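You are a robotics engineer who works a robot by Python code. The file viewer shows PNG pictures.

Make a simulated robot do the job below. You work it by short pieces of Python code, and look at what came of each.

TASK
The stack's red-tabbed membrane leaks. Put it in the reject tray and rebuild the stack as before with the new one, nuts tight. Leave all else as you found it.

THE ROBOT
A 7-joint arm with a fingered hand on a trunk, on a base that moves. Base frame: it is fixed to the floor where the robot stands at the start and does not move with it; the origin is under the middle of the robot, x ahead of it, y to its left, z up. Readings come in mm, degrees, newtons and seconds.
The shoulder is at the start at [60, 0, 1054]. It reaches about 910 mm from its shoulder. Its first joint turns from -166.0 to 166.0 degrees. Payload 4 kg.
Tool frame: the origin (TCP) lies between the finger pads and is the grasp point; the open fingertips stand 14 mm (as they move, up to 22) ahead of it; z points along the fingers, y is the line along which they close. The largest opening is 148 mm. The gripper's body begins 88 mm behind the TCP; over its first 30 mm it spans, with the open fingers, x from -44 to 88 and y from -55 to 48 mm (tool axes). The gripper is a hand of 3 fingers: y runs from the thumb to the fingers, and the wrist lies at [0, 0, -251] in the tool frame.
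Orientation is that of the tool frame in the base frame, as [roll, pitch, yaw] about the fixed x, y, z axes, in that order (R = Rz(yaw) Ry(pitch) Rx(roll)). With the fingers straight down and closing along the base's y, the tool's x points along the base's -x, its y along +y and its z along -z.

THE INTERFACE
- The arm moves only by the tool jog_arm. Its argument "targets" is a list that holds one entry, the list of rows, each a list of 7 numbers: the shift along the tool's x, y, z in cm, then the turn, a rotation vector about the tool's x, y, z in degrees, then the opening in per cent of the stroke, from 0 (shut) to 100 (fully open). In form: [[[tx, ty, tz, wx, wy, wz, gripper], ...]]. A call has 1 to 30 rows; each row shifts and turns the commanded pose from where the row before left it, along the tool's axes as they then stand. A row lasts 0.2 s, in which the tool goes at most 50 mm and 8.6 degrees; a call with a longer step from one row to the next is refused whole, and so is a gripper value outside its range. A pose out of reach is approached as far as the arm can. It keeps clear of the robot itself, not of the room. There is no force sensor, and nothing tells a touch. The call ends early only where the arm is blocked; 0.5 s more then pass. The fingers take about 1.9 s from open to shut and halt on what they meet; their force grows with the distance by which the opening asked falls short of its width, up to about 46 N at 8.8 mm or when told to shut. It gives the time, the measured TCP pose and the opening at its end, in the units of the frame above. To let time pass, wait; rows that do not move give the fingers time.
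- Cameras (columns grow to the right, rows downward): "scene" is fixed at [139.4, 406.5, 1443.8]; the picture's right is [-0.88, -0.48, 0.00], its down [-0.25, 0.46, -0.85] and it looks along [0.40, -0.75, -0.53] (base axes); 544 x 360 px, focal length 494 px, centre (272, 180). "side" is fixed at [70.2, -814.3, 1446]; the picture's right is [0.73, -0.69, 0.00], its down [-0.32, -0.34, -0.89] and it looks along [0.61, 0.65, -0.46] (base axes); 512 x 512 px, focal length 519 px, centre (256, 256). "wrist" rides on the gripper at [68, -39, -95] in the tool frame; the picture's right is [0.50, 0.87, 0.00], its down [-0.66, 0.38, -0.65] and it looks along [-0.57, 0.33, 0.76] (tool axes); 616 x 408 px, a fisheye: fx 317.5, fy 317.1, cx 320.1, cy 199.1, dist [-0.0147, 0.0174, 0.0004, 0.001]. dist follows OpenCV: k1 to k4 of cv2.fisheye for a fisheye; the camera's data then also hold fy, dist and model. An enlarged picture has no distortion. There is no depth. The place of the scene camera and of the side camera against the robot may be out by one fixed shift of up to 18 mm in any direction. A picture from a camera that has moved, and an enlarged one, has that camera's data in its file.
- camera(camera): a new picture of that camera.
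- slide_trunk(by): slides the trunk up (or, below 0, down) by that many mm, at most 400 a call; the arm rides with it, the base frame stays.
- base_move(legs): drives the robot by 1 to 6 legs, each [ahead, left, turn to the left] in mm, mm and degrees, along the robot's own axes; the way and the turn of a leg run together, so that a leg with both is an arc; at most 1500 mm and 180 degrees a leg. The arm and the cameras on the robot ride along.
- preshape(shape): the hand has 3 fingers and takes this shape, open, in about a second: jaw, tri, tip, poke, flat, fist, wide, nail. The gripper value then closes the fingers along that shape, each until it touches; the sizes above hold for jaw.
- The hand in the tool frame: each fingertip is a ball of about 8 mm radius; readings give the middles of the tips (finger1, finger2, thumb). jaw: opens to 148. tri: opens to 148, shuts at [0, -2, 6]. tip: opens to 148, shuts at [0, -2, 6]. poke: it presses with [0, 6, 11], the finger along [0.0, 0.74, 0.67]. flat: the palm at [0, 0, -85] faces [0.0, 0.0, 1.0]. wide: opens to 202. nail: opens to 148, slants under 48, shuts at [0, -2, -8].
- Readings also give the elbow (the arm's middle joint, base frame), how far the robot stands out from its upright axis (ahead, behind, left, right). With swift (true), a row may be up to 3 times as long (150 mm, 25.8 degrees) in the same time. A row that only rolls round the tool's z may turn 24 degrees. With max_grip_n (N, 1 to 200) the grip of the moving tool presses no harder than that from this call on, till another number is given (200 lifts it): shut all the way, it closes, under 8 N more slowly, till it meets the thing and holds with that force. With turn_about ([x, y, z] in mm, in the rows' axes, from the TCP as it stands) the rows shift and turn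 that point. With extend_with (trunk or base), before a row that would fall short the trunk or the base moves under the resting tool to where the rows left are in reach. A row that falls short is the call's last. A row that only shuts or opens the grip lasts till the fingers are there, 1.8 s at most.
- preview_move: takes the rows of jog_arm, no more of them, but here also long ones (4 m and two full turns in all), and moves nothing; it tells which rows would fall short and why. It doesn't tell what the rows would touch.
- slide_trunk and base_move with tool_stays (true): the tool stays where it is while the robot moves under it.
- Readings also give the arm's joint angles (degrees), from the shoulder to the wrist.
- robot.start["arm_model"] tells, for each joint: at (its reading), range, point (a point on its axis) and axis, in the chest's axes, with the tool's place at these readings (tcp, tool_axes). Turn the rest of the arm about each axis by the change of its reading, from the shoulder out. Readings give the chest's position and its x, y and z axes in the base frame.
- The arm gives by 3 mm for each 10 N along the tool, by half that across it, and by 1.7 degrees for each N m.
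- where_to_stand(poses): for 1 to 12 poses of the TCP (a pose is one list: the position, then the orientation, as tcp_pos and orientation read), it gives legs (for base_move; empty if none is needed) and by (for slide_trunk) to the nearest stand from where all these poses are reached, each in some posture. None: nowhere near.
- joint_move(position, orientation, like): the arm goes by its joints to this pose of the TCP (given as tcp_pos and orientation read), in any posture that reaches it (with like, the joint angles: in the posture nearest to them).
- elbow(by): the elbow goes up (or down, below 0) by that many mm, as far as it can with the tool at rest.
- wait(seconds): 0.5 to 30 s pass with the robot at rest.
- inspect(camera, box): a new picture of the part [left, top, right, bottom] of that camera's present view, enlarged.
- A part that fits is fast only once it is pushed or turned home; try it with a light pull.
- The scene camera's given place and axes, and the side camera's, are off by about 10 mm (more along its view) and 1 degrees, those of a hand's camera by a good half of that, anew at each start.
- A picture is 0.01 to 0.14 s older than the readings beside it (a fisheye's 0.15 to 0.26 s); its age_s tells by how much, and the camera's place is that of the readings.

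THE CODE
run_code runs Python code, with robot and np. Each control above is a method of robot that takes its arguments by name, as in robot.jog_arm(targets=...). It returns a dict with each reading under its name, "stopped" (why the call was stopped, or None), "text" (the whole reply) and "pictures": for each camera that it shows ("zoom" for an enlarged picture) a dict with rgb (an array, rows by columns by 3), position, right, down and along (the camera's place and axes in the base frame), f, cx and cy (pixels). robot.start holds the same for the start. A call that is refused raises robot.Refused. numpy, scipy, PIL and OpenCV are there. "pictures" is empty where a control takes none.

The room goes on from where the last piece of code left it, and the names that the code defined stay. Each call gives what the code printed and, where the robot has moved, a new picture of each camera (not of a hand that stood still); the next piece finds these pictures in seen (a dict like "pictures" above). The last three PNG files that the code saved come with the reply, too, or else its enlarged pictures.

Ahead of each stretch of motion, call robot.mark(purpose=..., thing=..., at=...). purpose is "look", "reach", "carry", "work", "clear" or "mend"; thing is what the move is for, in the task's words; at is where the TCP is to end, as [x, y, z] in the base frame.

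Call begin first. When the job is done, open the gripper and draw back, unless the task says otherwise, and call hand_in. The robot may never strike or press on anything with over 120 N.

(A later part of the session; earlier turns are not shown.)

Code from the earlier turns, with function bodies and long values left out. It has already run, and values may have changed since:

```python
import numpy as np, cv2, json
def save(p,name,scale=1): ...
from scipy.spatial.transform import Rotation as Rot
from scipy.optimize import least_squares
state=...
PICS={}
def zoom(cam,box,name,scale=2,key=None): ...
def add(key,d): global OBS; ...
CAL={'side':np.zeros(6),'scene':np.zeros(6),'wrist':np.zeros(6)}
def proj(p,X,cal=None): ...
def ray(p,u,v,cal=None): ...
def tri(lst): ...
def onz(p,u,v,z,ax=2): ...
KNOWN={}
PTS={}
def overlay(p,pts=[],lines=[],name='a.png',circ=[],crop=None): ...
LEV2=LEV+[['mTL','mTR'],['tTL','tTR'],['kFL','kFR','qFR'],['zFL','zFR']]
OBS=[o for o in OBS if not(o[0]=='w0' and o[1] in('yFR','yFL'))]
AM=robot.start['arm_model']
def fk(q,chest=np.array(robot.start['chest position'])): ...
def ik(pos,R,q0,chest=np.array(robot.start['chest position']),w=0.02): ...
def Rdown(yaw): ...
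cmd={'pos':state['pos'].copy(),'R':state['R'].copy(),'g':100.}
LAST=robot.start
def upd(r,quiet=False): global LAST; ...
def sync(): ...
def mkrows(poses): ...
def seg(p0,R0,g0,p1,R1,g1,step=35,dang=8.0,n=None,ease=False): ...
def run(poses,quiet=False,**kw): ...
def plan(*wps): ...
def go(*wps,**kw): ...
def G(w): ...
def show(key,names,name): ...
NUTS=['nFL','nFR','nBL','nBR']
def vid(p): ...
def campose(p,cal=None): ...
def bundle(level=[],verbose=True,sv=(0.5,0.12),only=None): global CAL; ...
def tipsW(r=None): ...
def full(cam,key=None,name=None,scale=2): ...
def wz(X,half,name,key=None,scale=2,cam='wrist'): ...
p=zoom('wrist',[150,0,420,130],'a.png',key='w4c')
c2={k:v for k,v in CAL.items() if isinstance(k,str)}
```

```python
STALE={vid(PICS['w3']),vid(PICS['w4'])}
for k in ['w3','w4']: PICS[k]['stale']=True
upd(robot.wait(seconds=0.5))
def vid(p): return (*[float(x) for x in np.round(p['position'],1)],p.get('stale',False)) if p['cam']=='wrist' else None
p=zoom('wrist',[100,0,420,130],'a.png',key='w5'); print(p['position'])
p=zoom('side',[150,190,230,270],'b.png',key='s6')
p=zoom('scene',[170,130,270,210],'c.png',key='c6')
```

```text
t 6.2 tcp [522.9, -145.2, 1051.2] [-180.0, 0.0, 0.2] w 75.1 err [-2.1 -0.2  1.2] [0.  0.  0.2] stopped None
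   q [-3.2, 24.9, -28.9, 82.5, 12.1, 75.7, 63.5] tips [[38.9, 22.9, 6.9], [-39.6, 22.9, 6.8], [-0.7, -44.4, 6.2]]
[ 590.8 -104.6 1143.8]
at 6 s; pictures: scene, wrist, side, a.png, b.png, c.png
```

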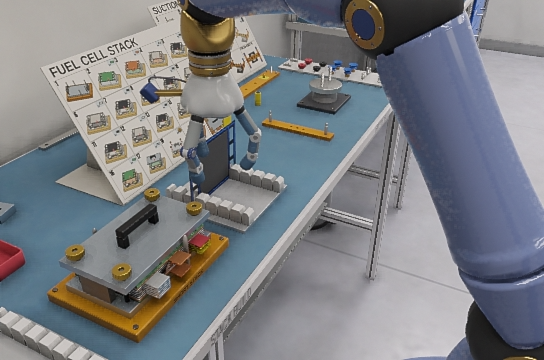

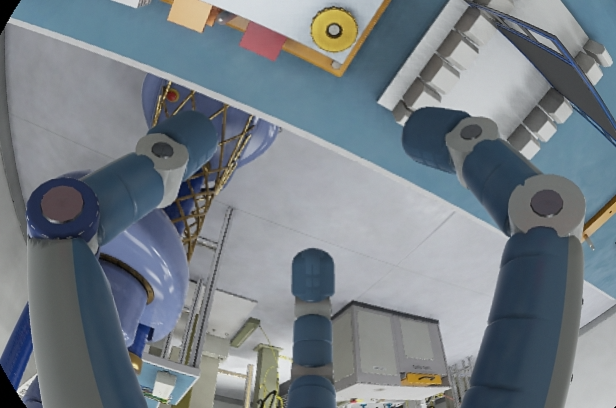

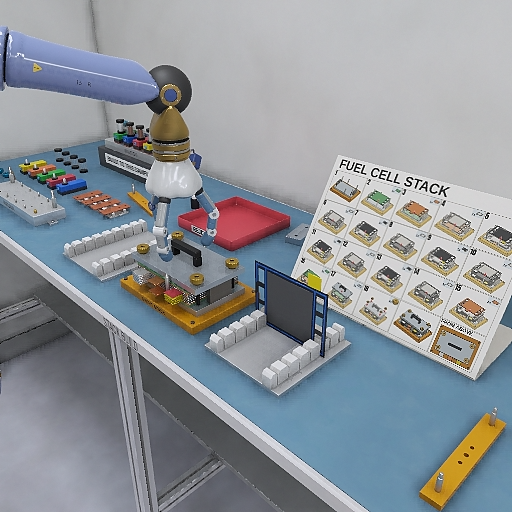

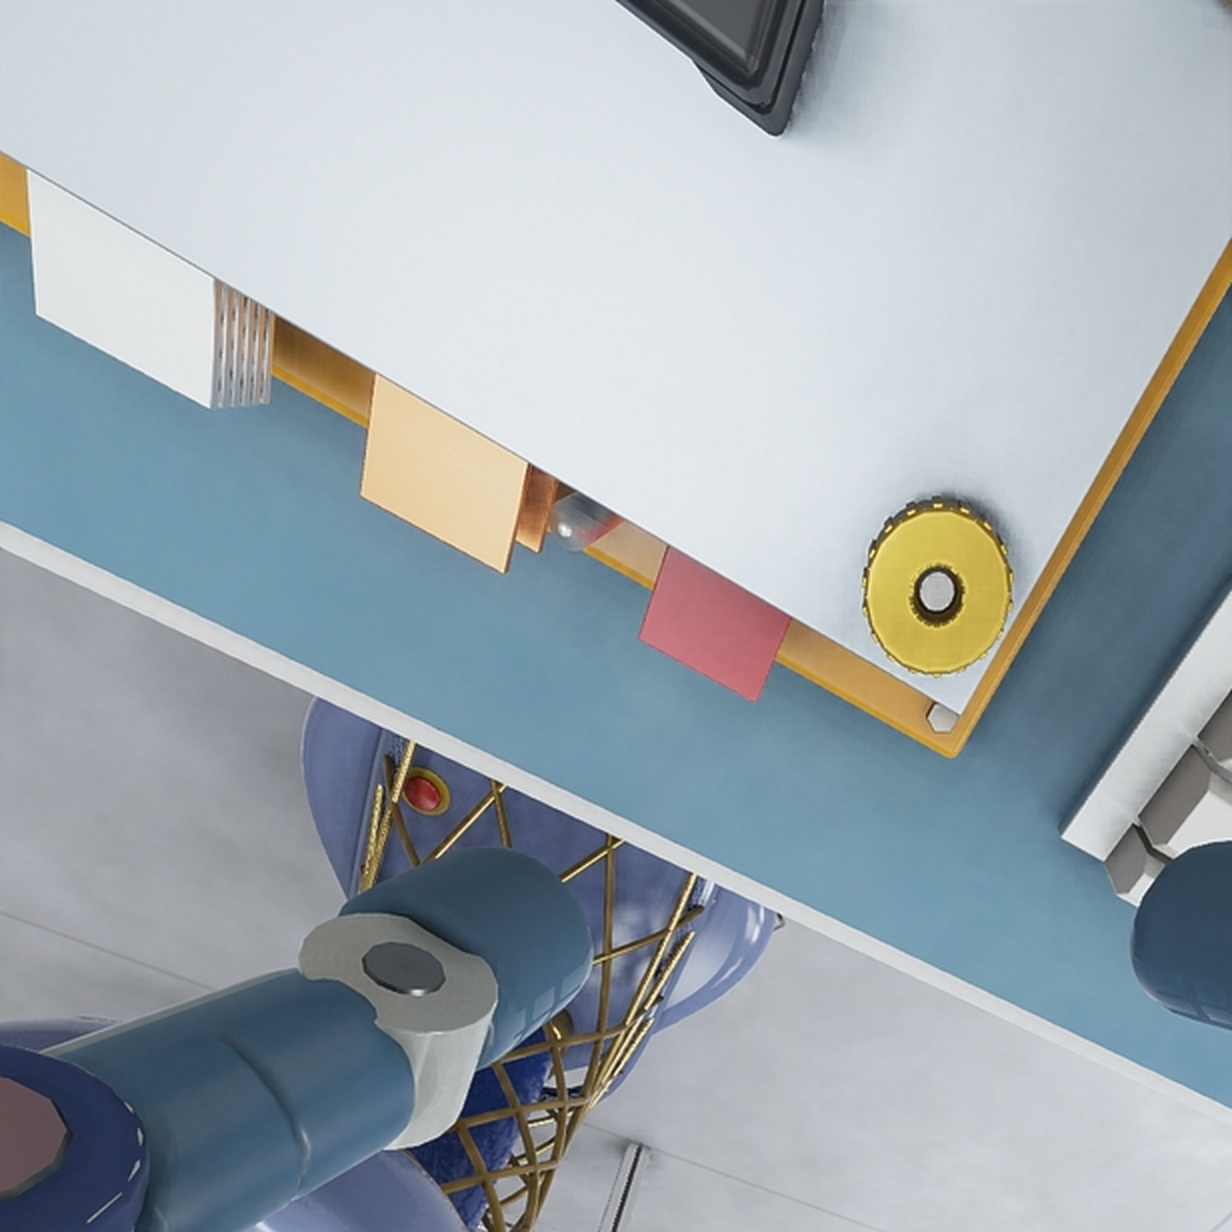

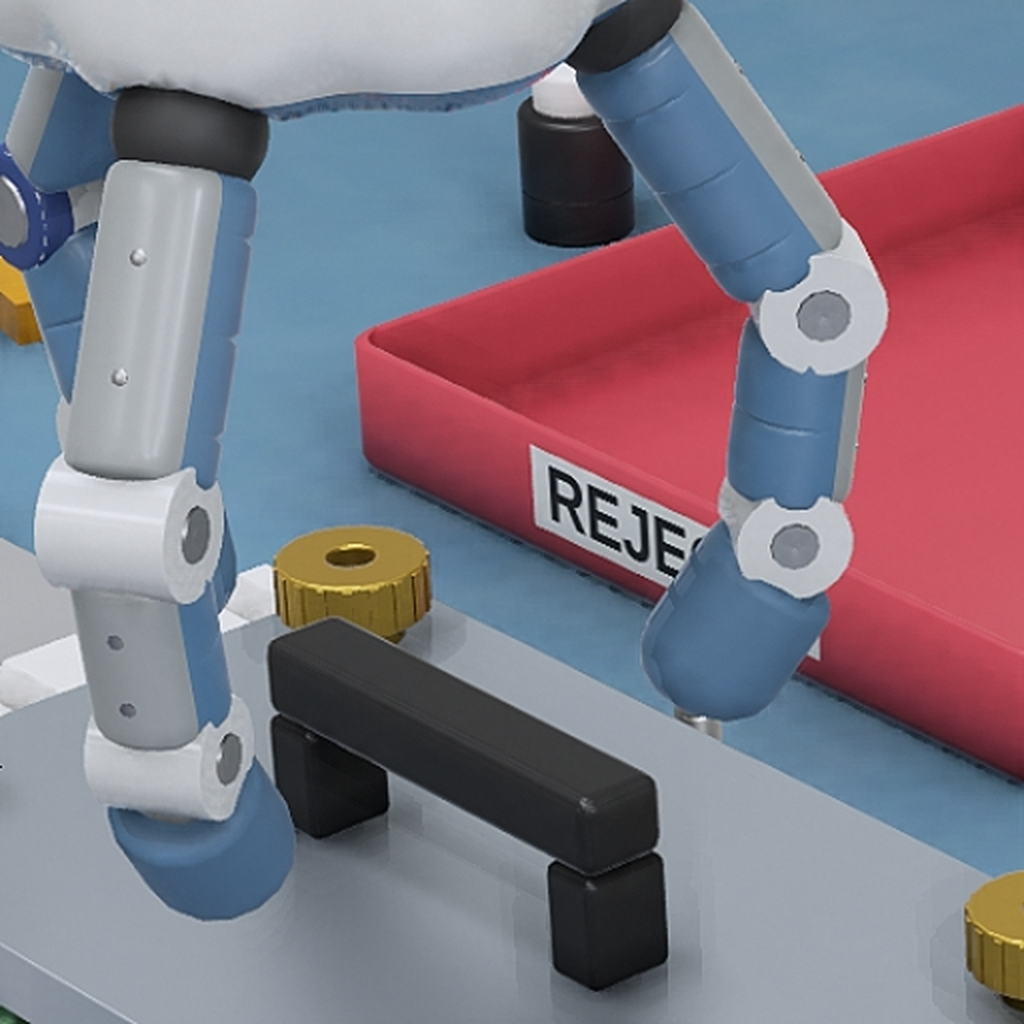

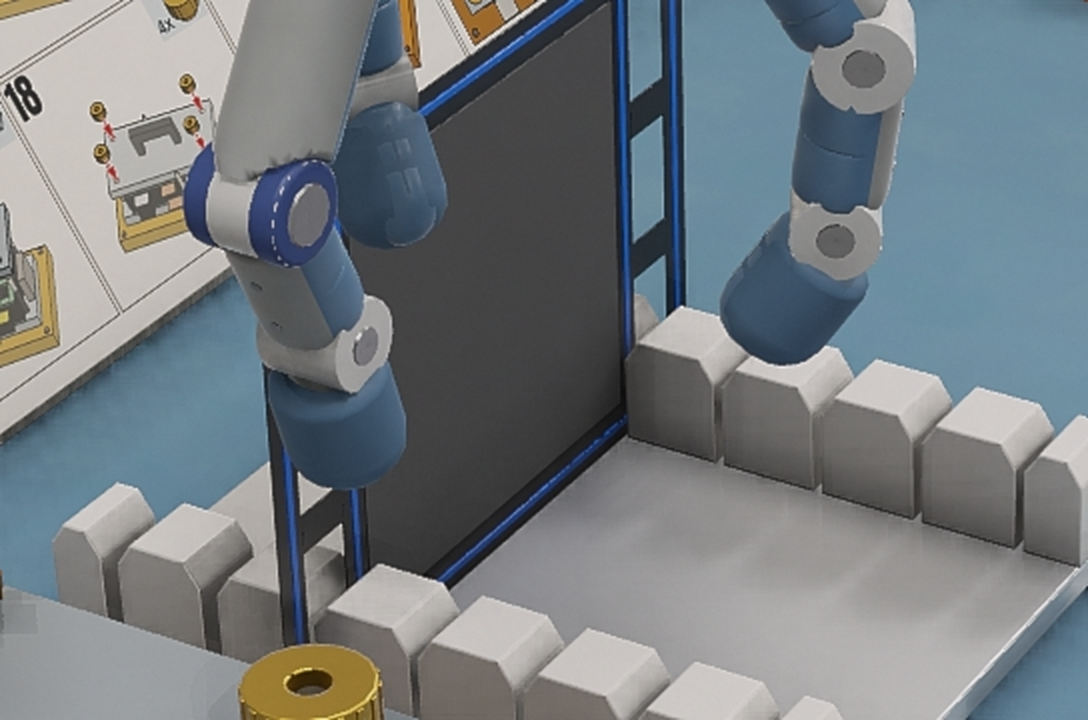

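```python
add('w5',dict(nFR=(938,594),gFL=(36,315),gFR=(210,408),cFL=(360,495),cFR=(503,573),rFL=(639,636),rFR=(754,702),eFR=(963,715),kFL=(1061,836),pF=(566,529)))
CAMOFF=np.array([68.,-39.,-95.])
def fixpose(p,pos,R):
    """re-base a wrist picture on a better tool pose"""
    Rc=np.array([p['right'],p['down'],p['along']]).T
    p['tcp']=np.array(pos,float); p['Rt']=R.copy(); p['position']=p['tcp']+R@CAMOFF
    p['_Rc']=R@RC0
r0=np.array([.5,.866,0]); a0=np.array([-.5659,.3270,.7569]); a0/=np.linalg.norm(a0); r0=r0-a0*(r0@a0); r0/=np.linalg.norm(r0); RC0=np.array([r0,np.cross(a0,r0),a0]).T
for k in ['w0','w3','w4','w5']:
    q=PICS[k]; print(k,q['tcp'],q['position']-q['Rt']@CAMOFF)
print(robot.start['arm_model']['tcp'], robot.start['chest position'])
P0=np.array([250.5,-227.5,1078.3]); P5=np.array([523.1,-144.9,1050.1]); P3=np.array([438.0,-165.5,1074.0])
for k in ['w0','w1','w2','w0h']: fixpose(PICS[k],P0,Rdown(180))
for k in ['w5','w4','w4h','w4c']: fixpose(PICS[k],P5,Rdown(0))
fixpose(PICS['w3'],P3,Rdown(100))
for k in ['c0h','s0h']: PICS[k]['tcp']=P0; PICS[k]['Rt']=Rdown(180)
for k in ['c6','s6']: PICS[k]['tcp']=P5; PICS[k]['Rt']=Rdown(0)
p=zoom('wrist',[0,60,240,300],'a.png',key='w5a'); fixpose(p,P5,Rdown(0))
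p=zoom('wrist',[380,60,616,300],'b.png',key='w5b'); fixpose(p,P5,Rdown(0))
```

```text
w0 [ 251.  -227.1 1078.9] [ 250.37 -227.42 1077.7 ]
w3 [ 437.9 -165.7 1073.4] [ 437.75 -166.58 1074.  ]
w4 [ 523.1 -145.1 1050.8] [ 523.57 -145.25 1050.19]
w5 [ 522.9 -145.2 1051.2] [ 522.94 -143.84 1048.8 ]
[250.5, -227.9, 24.4] [-0.2, 0.1, 1053.8]
at 6 s; pictures: a.png, b.png
```

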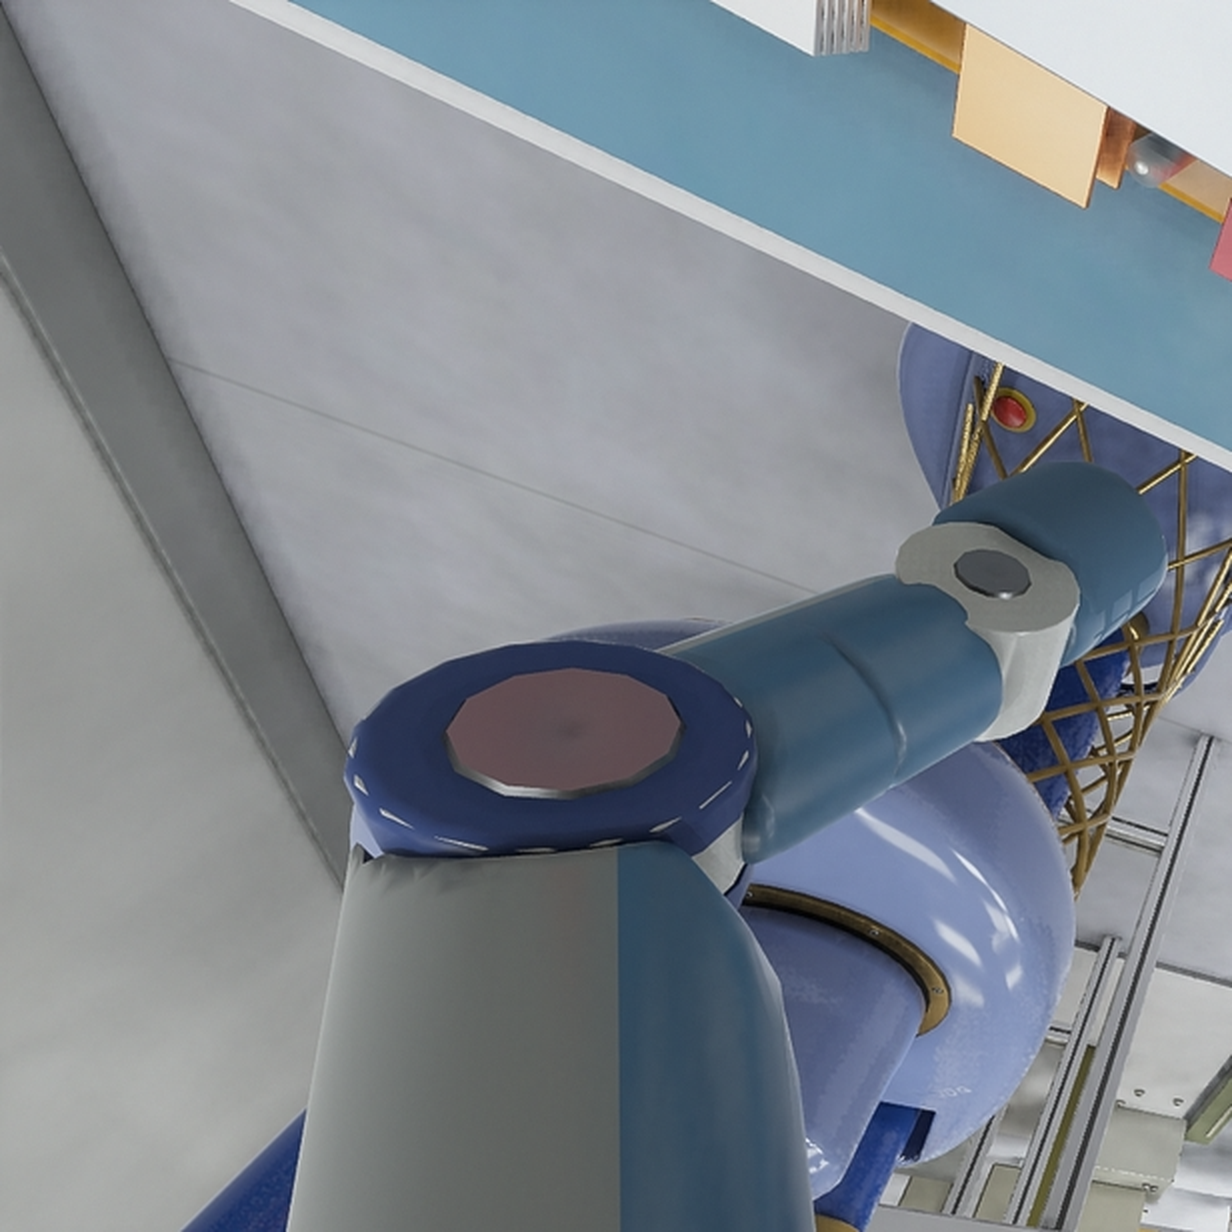

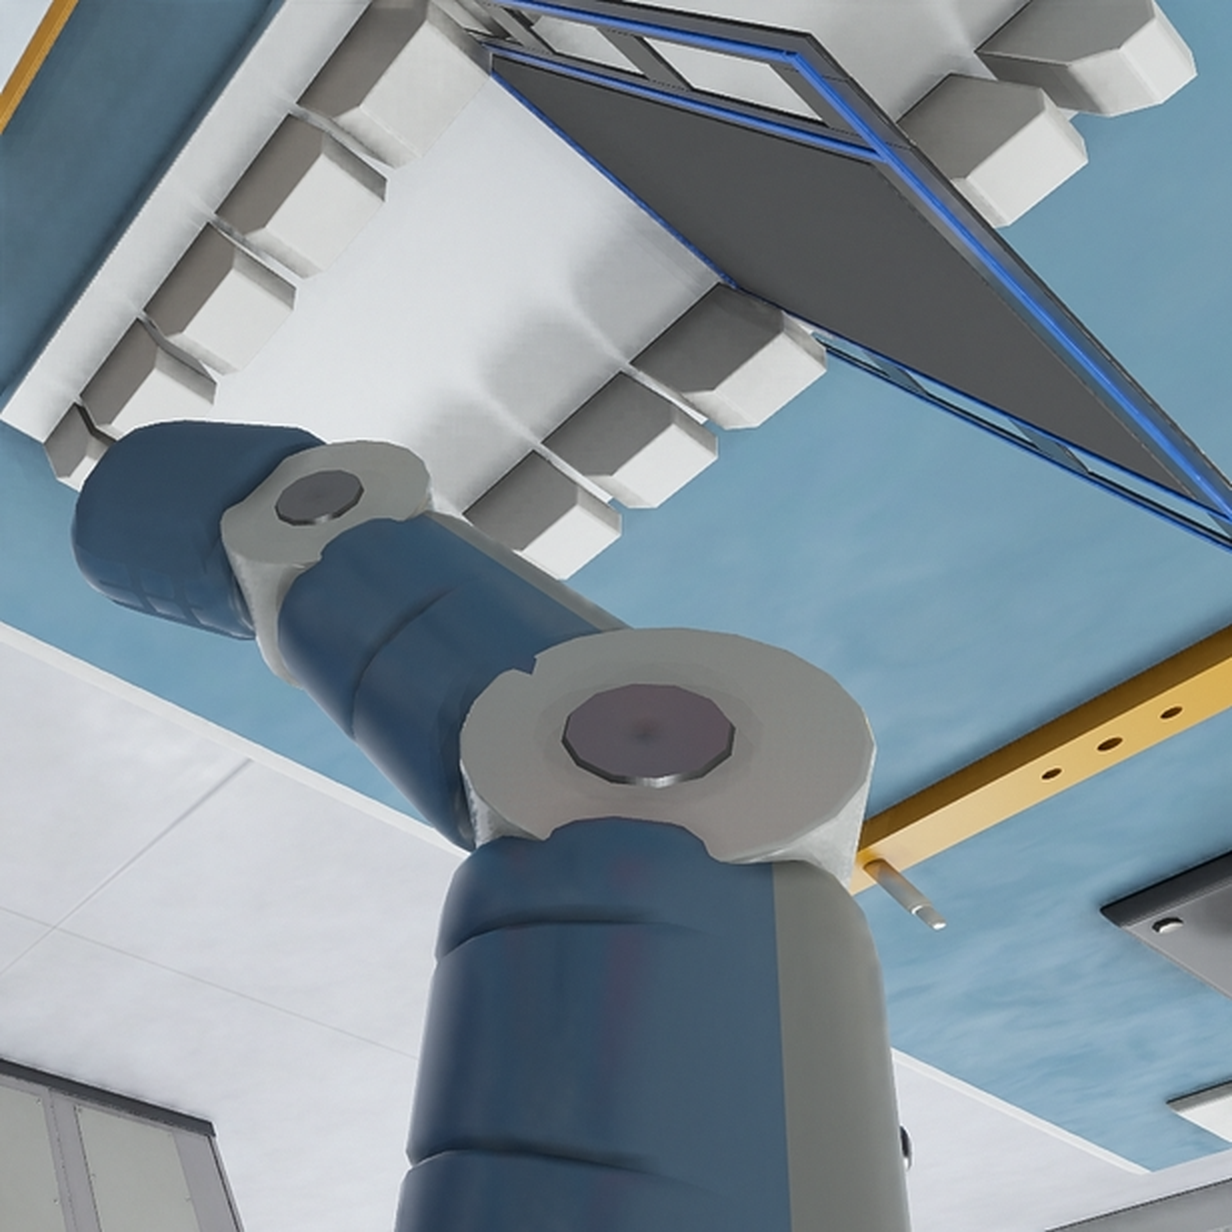

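```python
add('w5b',dict(mTL=(808,33),kFL=(1,416)))
HOBS=[]
def addh(key,cfg,d):
    global HOBS
    HOBS=[o for o in HOBS if o[0]!=key]
    for n,(u,v) in d.items(): HOBS.append((key,cfg,n[0],n[1],u,v))
addh('s6','75',{'1m':(824,316),'1d':(794,546),'2m':(196,535),'2d':(229,758)})
addh('c6','75',{'tm':(311,213),'td':(365,346),'2m':(863,69),'2d':(835,241)})
addh('w5a','75',{'tm':(568,728),'td':(993,571)}); addh('w5b','75',{'1m':(647,729),'1d':(319,494)})
addh('c0h','148',{'2m':(308,271),'2d':(249,381),'1m':(740,373),'1d':(753,509)})
addh('s0h','148',{'tm':(385,608),'td':(463,815),'2m':(548,264),'2d':(610,393)})
addh('w0h','148',{'tm':(295,622),'td':(341,519),'1m':(895,621),'1d':(856,518)})
ER={'1':np.array([.866,.5,0]),'2':np.array([-.866,.5,0]),'t':np.array([0,-1.,0])}
HP={'w':np.array([10.,11,10]),'75':np.array([70.,-45,60,-15]),'148':np.array([70.,-45,82,-15])}
def hubW(p,cfg,fg,hb,hp):
    c=hp[cfg]; r,z=(c[0],c[1]) if hb=='m' else (c[2],c[3]); w=hp['w'][2] if hb=='d' else hp['w'][1 if fg=='t' else 0]
    er=ER[fg]; et=np.cross([0,0,1.],er); ctr=er*r+[0,0,z]
    sg=np.sign(et@(p['Rt'].T@(p['position']-p['tcp'])-ctr))
    return p['tcp']+p['Rt']@(ctr+sg*w*et)
EXTRA=lambda P,hp: []
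def bundle(level=None,verbose=True,sv=(0.4,0.1),only=None):
    global CAL,HP
    level=LEV2 if level is None else level
    names=sorted({o[1] for o in OBS if len({vid(PICS[q[0]]) or PICS[q[0]]['cam'] for q in OBS if q[1]==o[1]})>=2})
    X0=[PTS[n] if n in PTS else tri([(o[0],o[2],o[3]) for o in OBS if o[1]==n]) for n in names]
    keys=sorted({o[0] for o in OBS})
    cams=['side','scene','wrist']+sorted({vid(PICS[k]) for k in keys if vid(PICS[k])})
    nc=6*len(cams); npt=3*len(names); hk=list(HP); hi=np.cumsum([0]+[len(HP[k]) for k in hk])+nc+npt
    x0=np.r_[np.concatenate([CAL.get(c,np.zeros(6)) for c in cams]),np.ravel(X0),np.concatenate([HP[k] for k in hk])]
    grp={k:[o for o in OBS if o[0]==k and o[1] in names] for k in keys}
    hg={k:[o for o in HOBS if o[0]==k] for k in {o[0] for o in HOBS}}
    def f(x,show=False):
        cal={c:x[6*i:6*i+6] for i,c in enumerate(cams)}; c3={c:cal[c] for c in cams[:3]}
        P=dict(zip(names,x[nc:nc+npt].reshape(-1,3))); hp={k:x[hi[i]:hi[i+1]] for i,k in enumerate(hk)}
        res=[]
        for hand,GG in ((0,grp),(1,hg)):
          for k,g in GG.items():
            if not g: continue
            p=PICS[k]; XX=np.array([hubW(p,*o[1:4],hp) if hand else P[o[1]] for o in g])
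            e=proj(p,XX,c3 if hand else cal)-np.array([o[-2:] for o in g])
            mmpp=np.linalg.norm(XX-p['position'],axis=1)/(p['f']*p['scale'])
            s=np.hypot(1.5,(0.5 if hand else 0.2)/mmpp)
            if show: print(k,'%.1f'%np.sqrt((e**2).mean()),[(o[1:-2],np.round(ee).tolist()) for o,ee,ss in zip(g,e,s) if np.abs(ee).max()>2.5*ss] or '',end='; ')
            res.append((e/s[:,None]).ravel())
        for c in cams:
            s=np.array([12,12,16,1,1,1]) if c in('side','scene') else np.array([4,4,5,.6,.6,.6]) if c=='wrist' else np.array([4,4,2,.2,.2,4]) if c[3] else np.repeat(sv,3)
            res.append(cal[c]/s)
        for g in level:
            z=np.array([P[n][2] for n in g if n in P]); res.append((z-z.mean())/0.2)
        res.append(np.array(EXTRA(P,hp),float))
        return np.concatenate(res)
    s=least_squares(f,x0,loss='soft_l1',f_scale=2,x_scale='jac',max_nfev=30)
    CAL={c:s.x[6*i:6*i+6].copy() for i,c in enumerate(cams)}
    PTS.update(dict(zip(names,s.x[nc:nc+npt].reshape(-1,3)))); HP={k:s.x[hi[i]:hi[i+1]].copy() for i,k in enumerate(hk)}
    sd=np.sqrt(np.diag(np.linalg.pinv(s.jac.T@s.jac)))
    if verbose:
        f(s.x,True); print()
        for i,c in enumerate(cams): print(c if isinstance(c,str) else 'view',np.round(CAL[c],2),np.round(sd[6*i:6*i+6],1) if isinstance(c,str) else '')
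        print(HP)
        for i,n in enumerate(names):
            if only is None or n in only: print(n,np.round(PTS[n],1),np.round(sd[nc+3*i:nc+3*i+3],1))
import time; t0=time.time(); bundle(); print(time.time()-t0)
```

```text
c0 1.1 ; c1 0.9 ; s0 1.2 ; s1 1.0 ; s2 1.1 ; s4 1.2 ; w0 1.2 ; w1 1.1 ; w2 0.6 ; w3 1.2 ; w4 0.8 ; w5 0.9 ; w5b 1.2 ; w5b 9.2 ; c6 12.0 [(('75', 't', 'd'), [-15.0, 29.0])]; w0h 1.3 ; s6 3.7 ; s0h 1.5 ; c0h 0.9 ; w5a 35.8 [(('75', 't', 'm'), [29.0, 5.0]), (('75', 't', 'd'), [-52.0, -39.0])]; 
side [  1.57  -6.3  -18.94  -0.07   0.27   0.08] [1.5 4.5 2.6 0.1 0.1 0.1]
scene [  8.44  -0.53 -15.09   0.25   0.43  -0.46] [1.8 4.3 2.8 0.1 0.1 0.1]
wrist [ 4.03  7.22 -3.91 -0.48 -0.26  0.32] [0.3 3.2 3.8 0.1 0.1 0.1]
view [-0.15 -0.09  0.14  0.01 -0.01  0.03] 
view [ 0.78 -0.39  0.   -0.13 -0.12  0.1 ] 
view [ 0.14  0.37 -0.15  0.    0.   -0.06] 
view [-1.65 -1.03  0.51  0.01 -0.07  2.98] 
{'w': array([9.22, 9.29, 8.53]), '75': array([ 63.73, -63.58,  57.2 , -30.35]), '148': array([ 66.51, -65.32,  78.36, -33.41])}
bBR [ 690.  -157.1  901. ] [0.9 0.7 5. ]
bFL [526.3  69.3 901. ] [0.6 0.6 5. ]
bFR [ 531.  -159.9  901. ] [0.4 0.4 5. ]
cFL [519.7 -31.7 941.5] [0.4 0.5 5. ]
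cFR [520.2 -59.3 941.5] [0.4 0.4 5. ]
eBR [ 674.6 -148.8  959.4] [0.9 0.7 5. ]
eFL [543.   61.3 959.4] [0.6 0.6 5. ]
eFR [ 547.1 -151.6  959.4] [0.4 0.4 5. ]
gFL [518.7  23.1 939.5] [0.5 0.5 5. ]
gFR [519.3  -4.6 939.7] [0.5 0.5 5. ]
kFL [ 515.3 -214.   886.1] [0.5 0.5 5. ]
kFR [ 519.3 -396.6  886.1] [0.7 0.6 5. ]
lFL [543.1  60.9 911.8] [0.7 0.6 5. ]
lFR [ 546.9 -151.7  912.5] [0.5 0.5 5. ]
mTL [ 636.6 -217.9 1016. ] [0.5 0.5 5. ]
mTR [ 640.3 -386.9 1015.9] [0.8 0.7 5. ]
nBL [652.1  46.8 974.7] [0.7 0.7 5. ]
nBR [ 655.5 -132.2  974.7] [0.7 0.6 5. ]
nFL [561.8  44.7 974.7] [0.6 0.6 5. ]
nFR [ 565.4 -134.1  974.7] [0.4 0.4 5. ]
pB [676.8 -14.9 963.5] [0.8 0.7 5. ]
pF [539.7 -72.4 963.6] [0.4 0.5 5. ]
qFR [495.3 122.4 886.1] [0.9 1.1 5. ]
rBL [544.  -86.6 937.5] [0.6 0.6 5. ]
rBR [ 543.9 -114.2  937.3] [0.6 0.7 5. ]
rFL [520.7 -86.8 936.8] [0.4 0.4 5. ]
rFR [ 521.  -114.2  937.1] [0.4 0.4 5. ]
tTL [ 638.4 -344.2 1040.8] [0.8 0.7 5. ]
tTR [ 639.2 -371.6 1040.9] [0.8 0.7 5. ]
zFL [517.3  77.3 879.7] [0.7 0.7 5. ]
zFR [ 522.7 -168.7  879.8] [0.7 0.6 5. ]
12.028035640716553
at 6 s; pictures: none, as the robot has not moved
```

```python
p=zoom('side',[135,60,215,140],'a.png',key='s7')
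q=LAST['joint angles']; pp,RR,pts=fk(q); print(pp,pts[5],pts[3])
p=zoom('scene',[320,0,440,80],'b.png',key='c7')
print(LAST['elbow'],LAST['chest position'])
```

```text
[ 523.02 -144.61 1049.8 ] [ 523.17 -144.58 1300.4 ] [ 231.26   -8.06 1345.85]
[230.6, -9.3, 1346.6] [-0.1, 0.1, 1053.8]
at 6 s; pictures: a.png, b.png
```

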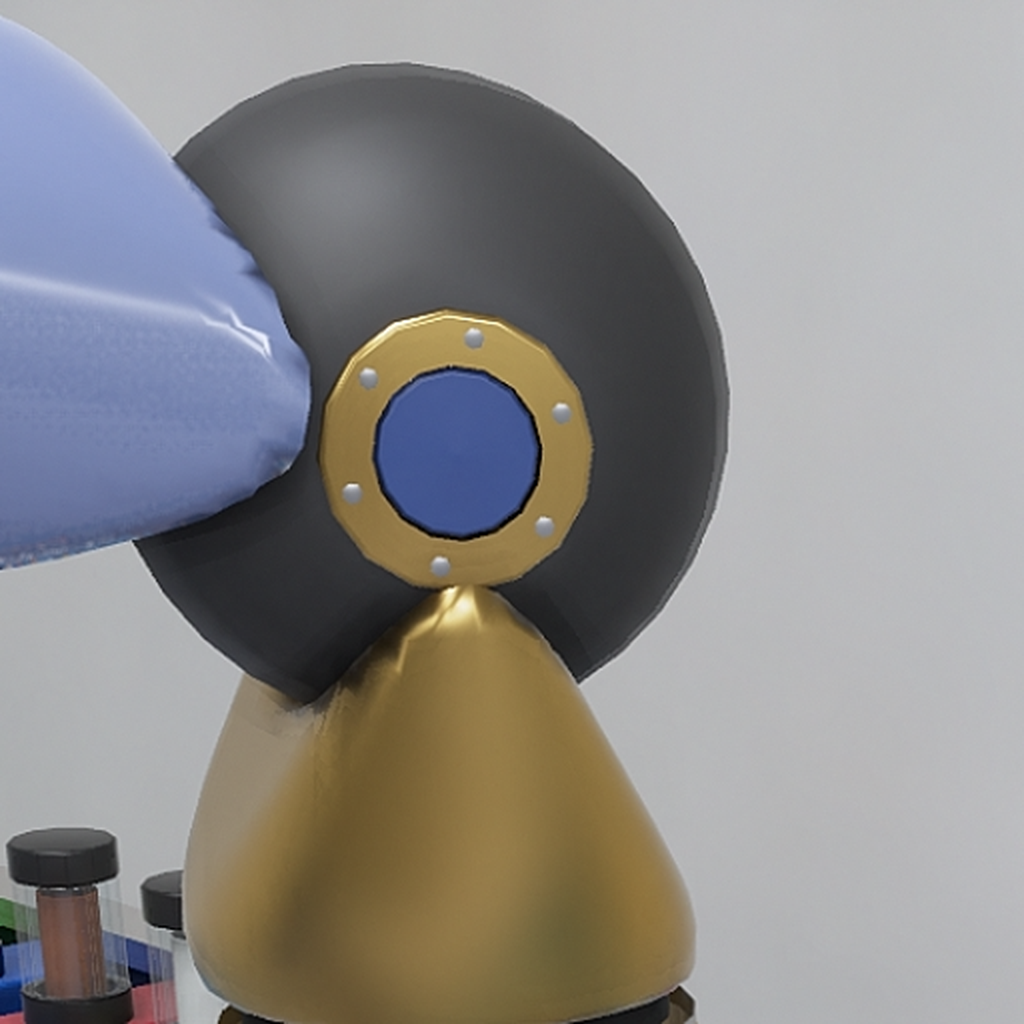

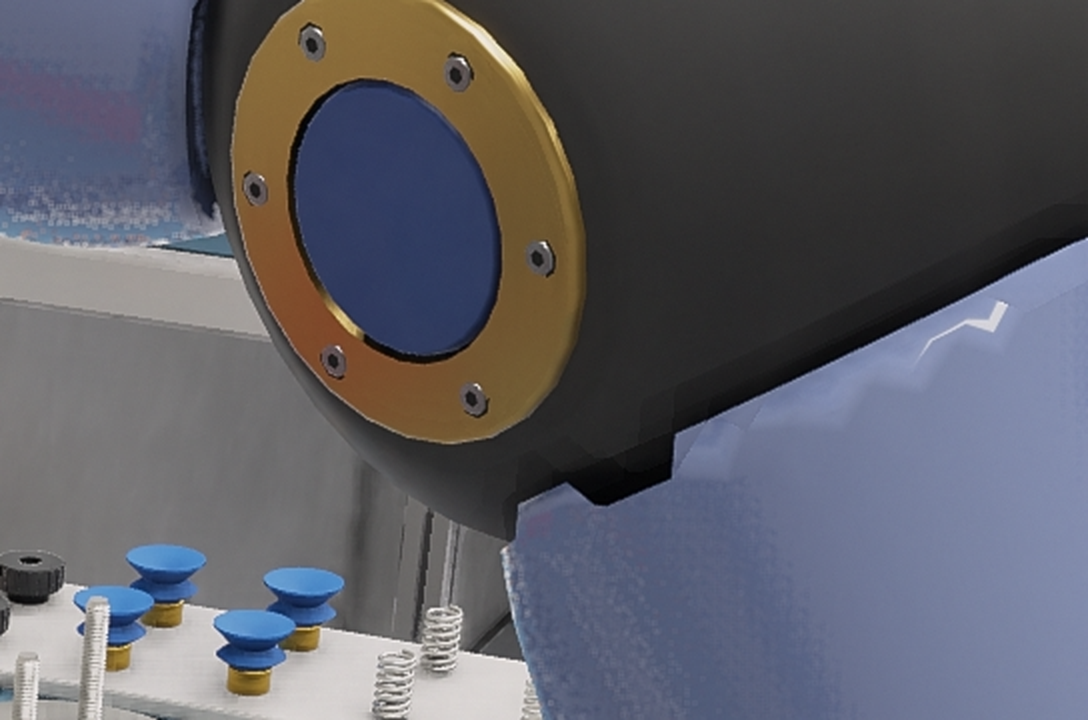

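```python
def fkaxes(q,chest):
    T=np.eye(4); out=[]
    for i in range(7):
        a=np.array(AM['axis'][i]); a/=np.linalg.norm(a); p=np.array(AM['point'][i]); R=Rot.from_rotvec(a*np.radians(q[i]-AM['at'][i])).as_matrix()
        M=np.eye(4); M[:3,:3]=R; M[:3,3]=p-R@p; out.append((T[:3,:3]@p+T[:3,3]+chest,T[:3,:3]@a)); T=T@M
    return out
ax=fkaxes(LAST['joint angles'],np.array(LAST['chest position']))
sil=np.array([(400,62),(729,400),(580,682),(172,160),(133,541),(300,705),(640,172)],float)
s=least_squares(lambda x:np.linalg.norm(sil-x[:2],axis=1)-x[2],[400,400,330]); print(s.x,s.fun)
AOBS=[('s7',ax[5][0],ax[5][1]*np.sign(ax[5][1]@(PICS['s7']['position']-ax[5][0])),0,457,453),('c7',ax[3][0],ax[3][1]*np.sign(ax[3][1]@(PICS['c7']['position']-ax[3][0])),1,396,217),('s7',ax[5][0],np.zeros(3),0,s.x[0],s.x[1])]
HP['aw']=np.array([30.,55.])
HOBS=[o for o in HOBS if not(o[2]=='t' and o[1]=='75')]
src=open('/dev/null').read() if False else None
import inspect as _i
def EXTRA(P,hp,cal=None):
    out=[]
    for k,p0,a,i,u,v in AOBS:
        p=PICS[k]; X=p0+a*hp['aw'][i]; mm=np.linalg.norm(X-p['position'])/(p['f']*p['scale'])
        out+=list((proj(p,X,cal)[0]-[u,v])*mm/0.7)
    return out
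def bundle(level=None,verbose=True,sv=(0.4,0.1),only=None):
    global CAL,HP
    level=LEV2 if level is None else level
    names=sorted({o[1] for o in OBS if len({vid(PICS[q[0]]) or PICS[q[0]]['cam'] for q in OBS if q[1]==o[1]})>=2})
    X0=[PTS[n] if n in PTS else tri([(o[0],o[2],o[3]) for o in OBS if o[1]==n]) for n in names]
    keys=sorted({o[0] for o in OBS})
    cams=['side','scene','wrist']+sorted({vid(PICS[k]) for k in keys if vid(PICS[k])})
    nc=6*len(cams); npt=3*len(names); hk=list(HP); hi=np.cumsum([0]+[len(HP[k]) for k in hk])+nc+npt
    x0=np.r_[np.concatenate([CAL.get(c,np.zeros(6)) for c in cams]),np.ravel(X0),np.concatenate([HP[k] for k in hk])]
    grp={k:[o for o in OBS if o[0]==k and o[1] in names] for k in keys}
    hg={k:[o for o in HOBS if o[0]==k] for k in {o[0] for o in HOBS}}
    def f(x,show=False):
        cal={c:x[6*i:6*i+6] for i,c in enumerate(cams)}; c3={c:cal[c] for c in cams[:3]}
        P=dict(zip(names,x[nc:nc+npt].reshape(-1,3))); hp={k:x[hi[i]:hi[i+1]] for i,k in enumerate(hk)}
        res=[]
        for hand,GG in ((0,grp),(1,hg)):
          for k,g in GG.items():
            if not g: continue
            p=PICS[k]; XX=np.array([hubW(p,*o[1:4],hp) if hand else P[o[1]] for o in g])
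            e=proj(p,XX,c3 if hand else cal)-np.array([o[-2:] for o in g])
            mmpp=np.linalg.norm(XX-p['position'],axis=1)/(p['f']*p['scale'])
            s=np.hypot(1.5,(0.5 if hand else 0.2)/mmpp)
            if show: print(k,'%.1f'%np.sqrt((e**2).mean()),[(o[1:-2],np.round(ee).tolist()) for o,ee,ss in zip(g,e,s) if np.abs(ee).max()>2.5*ss] or '',end='; ')
            res.append((e/s[:,None]).ravel())
        for c in cams:
            s=np.array([12,12,16,1,1,1]) if c in('side','scene') else np.array([4,4,5,.6,.6,.6]) if c=='wrist' else np.array([4,4,2,.2,.2,4]) if c[3] else np.repeat(sv,3)
            res.append(cal[c]/s)
        for g in level:
            z=np.array([P[n][2] for n in g if n in P]); res.append((z-z.mean())/0.2)
        res.append(np.array(EXTRA(P,hp,c3),float))
        if show: print('extra',np.round(res[-1],1))
        return np.concatenate(res)
    s=least_squares(f,x0,loss='soft_l1',f_scale=2,x_scale='jac',max_nfev=25)
    CAL={c:s.x[6*i:6*i+6].copy() for i,c in enumerate(cams)}
    PTS.update(dict(zip(names,s.x[nc:nc+npt].reshape(-1,3)))); HP={k:s.x[hi[i]:hi[i+1]].copy() for i,k in enumerate(hk)}
    sd=np.sqrt(np.diag(np.linalg.pinv(s.jac.T@s.jac)))
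    if verbose:
        f(s.x,True)
        for i,c in enumerate(cams): print(c if isinstance(c,str) else 'view',np.round(CAL[c],2),np.round(sd[6*i:6*i+6],1) if isinstance(c,str) else '')
        print(HP)
        for i,n in enumerate(names):
            if only is None or n in only: print(n,np.round(PTS[n],1),np.round(sd[nc+3*i:nc+3*i+3],1))
bundle()
```

```text
[408.91 393.33 326.11] [  5.34  -5.95   9.45   6.42 -13.17   4.04  -6.13]
c0 1.1 ; c1 0.9 ; s0 1.2 ; s1 0.9 ; s2 1.0 ; s4 1.2 ; w0 1.1 ; w1 1.1 ; w2 0.6 ; w3 1.2 ; w4 0.8 ; w5 0.9 ; w5b 1.3 ; w5b 0.9 ; c6 1.3 ; w0h 1.4 ; s6 0.9 ; s0h 1.2 ; c0h 0.7 ; extra [ 1.2 -0.4 -0.3 -0.5 -0.4 -1.4]
side [ 0.02 10.89 -9.54 -0.07  0.37  0.18] [1.4 1.2 1.1 0.1 0.1 0.1]
scene [ 7.05 13.82 -4.9   0.15  0.55 -0.4 ] [1.7 1.1 1.  0.1 0.1 0.1]
wrist [ 4.04 -5.01 10.42 -0.49 -0.29  0.41] [0.3 0.5 0.6 0.1 0.1 0.1]
view [-0.16 -0.03  0.06  0.01  0.01  0.02] 
view [ 0.53 -0.42 -0.15 -0.13 -0.1   0.04] 
view [ 0.06  0.17 -0.17 -0.    0.01 -0.09] 
view [-1.78 -1.33  0.51  0.04 -0.07  2.93] 
{'w': array([9.05, 9.42, 8.47]), '75': array([ 63.29, -44.43,  58.2 , -11.11]), '148': array([ 66.41, -46.56,  78.25, -14.7 ]), 'aw': array([42.93, 46.28])}
bBR [ 689.5 -157.8  882.4] [0.8 0.7 0.9]
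bFL [526.6  68.8 882.4] [0.6 0.6 0.9]
bFR [ 530.7 -160.3  882.3] [0.4 0.4 0.9]
cFL [519.8 -32.2 922.8] [0.4 0.5 0.9]
cFR [520.2 -59.7 922.9] [0.4 0.4 0.9]
eBR [ 674.2 -149.5  940.7] [0.8 0.7 0.9]
eFL [543.3  60.7 940.7] [0.6 0.6 0.9]
eFR [ 546.8 -152.   940.6] [0.4 0.4 0.9]
gFL [518.9  22.6 920.9] [0.5 0.5 0.9]
gFR [519.5  -5.  921. ] [0.5 0.5 0.9]
kFL [ 515.  -214.3  867.4] [0.4 0.5 0.9]
kFR [ 518.4 -396.6  867.3] [0.6 0.5 1. ]
lFL [543.4  60.3 893.2] [0.7 0.6 1. ]
lFR [ 546.7 -152.1  893.8] [0.5 0.5 1. ]
mTL [ 636.3 -218.5  997.1] [0.5 0.5 0.9]
mTR [ 639.4 -387.2  997. ] [0.8 0.7 0.9]
nBL [652.4  46.  956. ] [0.7 0.7 0.9]
nBR [ 655.1 -132.9  955.9] [0.6 0.6 0.9]
nFL [562.1  44.1 956. ] [0.6 0.6 0.9]
nFR [ 565.2 -134.6  955.9] [0.4 0.4 0.9]
pB [676.9 -15.7 944.8] [0.8 0.7 0.9]
pF [539.7 -72.8 944.9] [0.4 0.4 0.9]
qFR [496.  122.1 867.3] [0.9 1.1 1. ]
rBL [544.  -87.  918.8] [0.6 0.6 1. ]
rBR [ 543.8 -114.6  918.6] [0.6 0.7 1. ]
rFL [520.7 -87.1 918.2] [0.4 0.4 0.9]
rFR [ 520.9 -114.5  918.4] [0.4 0.4 0.9]
tTL [ 637.6 -344.6 1021.8] [0.8 0.7 0.9]
tTR [ 638.4 -372.  1021.9] [0.8 0.7 0.9]
zFL [517.6  76.9 861.1] [0.7 0.7 1. ]
zFR [ 522.3 -169.   861.3] [0.7 0.6 1. ]
at 6 s; pictures: none, as the robot has not moved
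```

```python
T5=[P5+Rdown(0)@np.array(t) for t in LAST['fingertips']]
overlay('s6',T5,circ=[(t,8) for t in T5],name='a.png')
overlay('c6',T5,circ=[(t,8) for t in T5],name='b.png')
overlay('w4h',T5,circ=[(t,8) for t in T5],name='c.png')
```

```text
at 6 s; pictures: a.png, b.png, c.png
```

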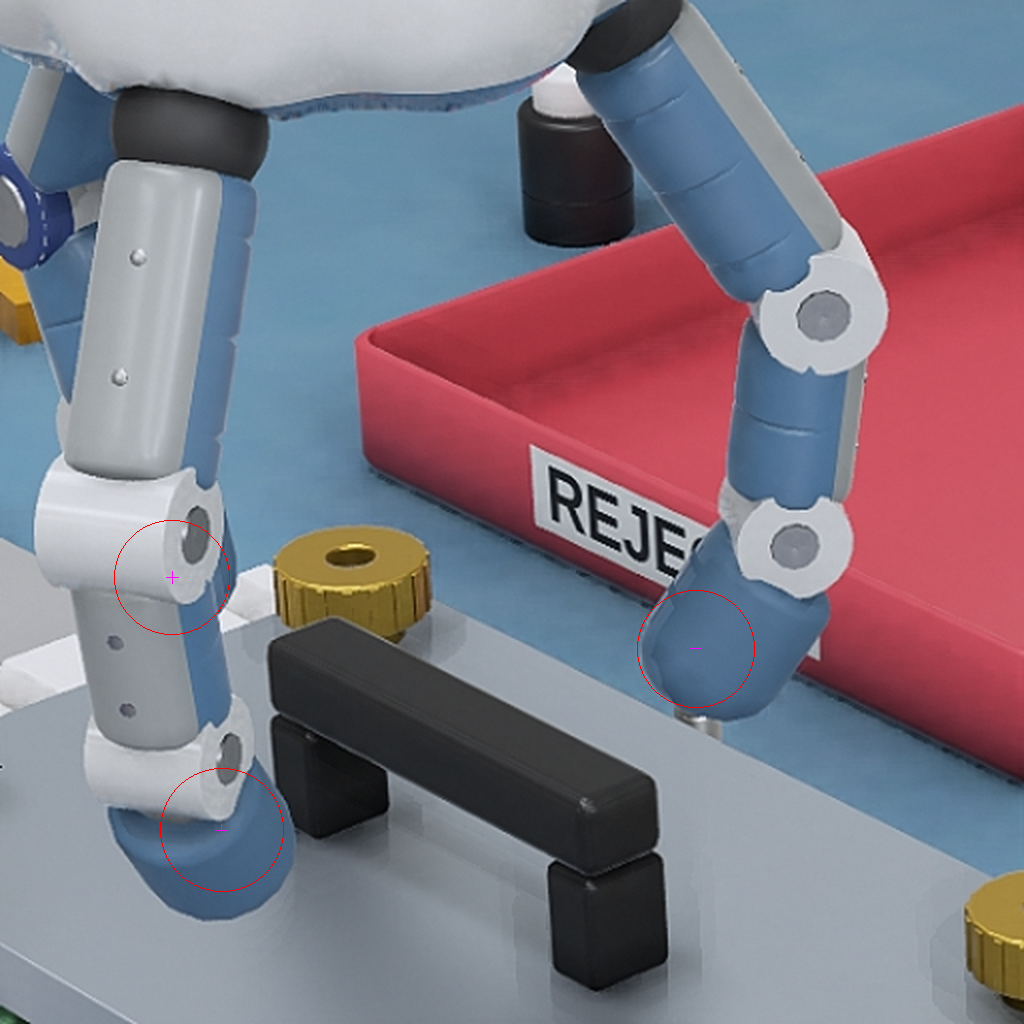

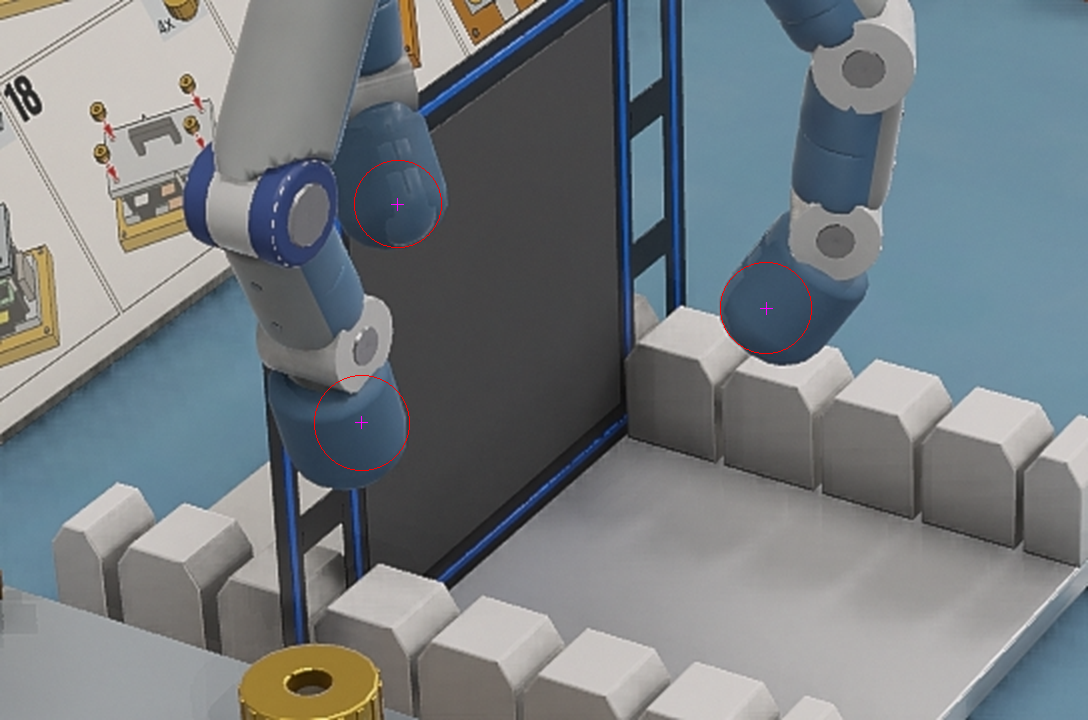

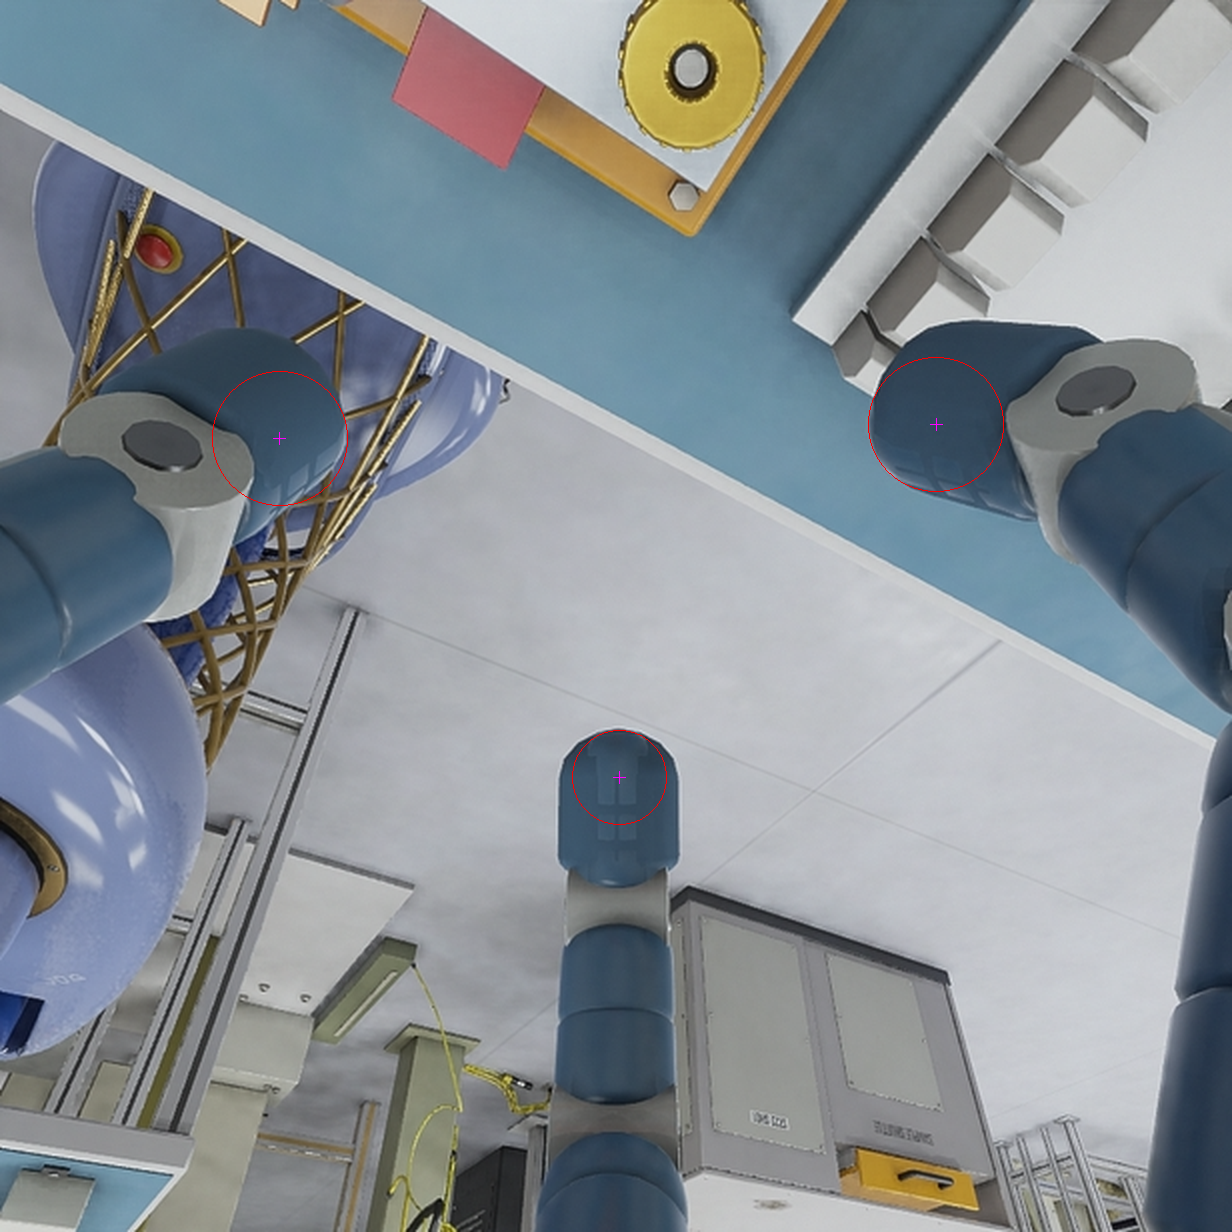

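```python
cmd['pos']=P5.copy(); cmd['R']=Rdown(0)
ERRS=[]
def fkpose(r=None):
    r=r or LAST; return fk(r['joint angles'],np.array(r['chest position']))[:2]
_upd=upd
def upd(r,quiet=False):
    global LAST
    LAST=r; state['pos']=np.array(r['tcp_pos']); state['R']=Rot.from_euler('xyz',r['orientation'],degrees=True).as_matrix()
    e=np.degrees(Rot.from_matrix(state['R']@cmd['R'].T).as_rotvec()); ERRS.append(np.r_[state['pos']-cmd['pos'],e])
    if not quiet:
        t=np.array(r['fingertips'])
        print('t',r['clock'],'cmd',np.round(cmd['pos'],1),'err',np.round(state['pos']-cmd['pos'],1),np.round(e,1),'fkerr',np.round(fkpose(r)[0]-cmd['pos'],1),'w',r['gripper_width'],'r',np.round(np.hypot(t[:,0],t[:,1]),1),'z',t[:,2],'q',r['joint angles'],r['stopped'] or '')
    return r
IDLE=dict(n=2)
N=PTS['nFR']
go(dict(p=[N[0],N[1],990],R=Rdown(-80),g=G(42)),dict(p=[N[0],N[1],958.2],R=Rdown(-98),n=4),IDLE)
p=zoom('wrist',[200,60,440,280],'a.png',key='t'); overlay('t',[N]+tipsW(),circ=[(t,8) for t in tipsW()],name='a.png')
p=zoom('side',[165,245,230,300],'b.png',key='t')
```

```text
t 9.9 cmd [ 565.2 -134.6  958.2] err [-0.8 -0.1 -1.2] [0.1 0.1 0.1] fkerr [ 0.1 -0.3 -1.1] w 41.7 r [28.1 28.6 29.4] z [5.4 6.  5.2] q [-13.3, 40.6, -44.8, 82.2, 29.4, 69.3, 152.9]
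at 10 s; pictures: scene, wrist, side, a.png, b.png
```

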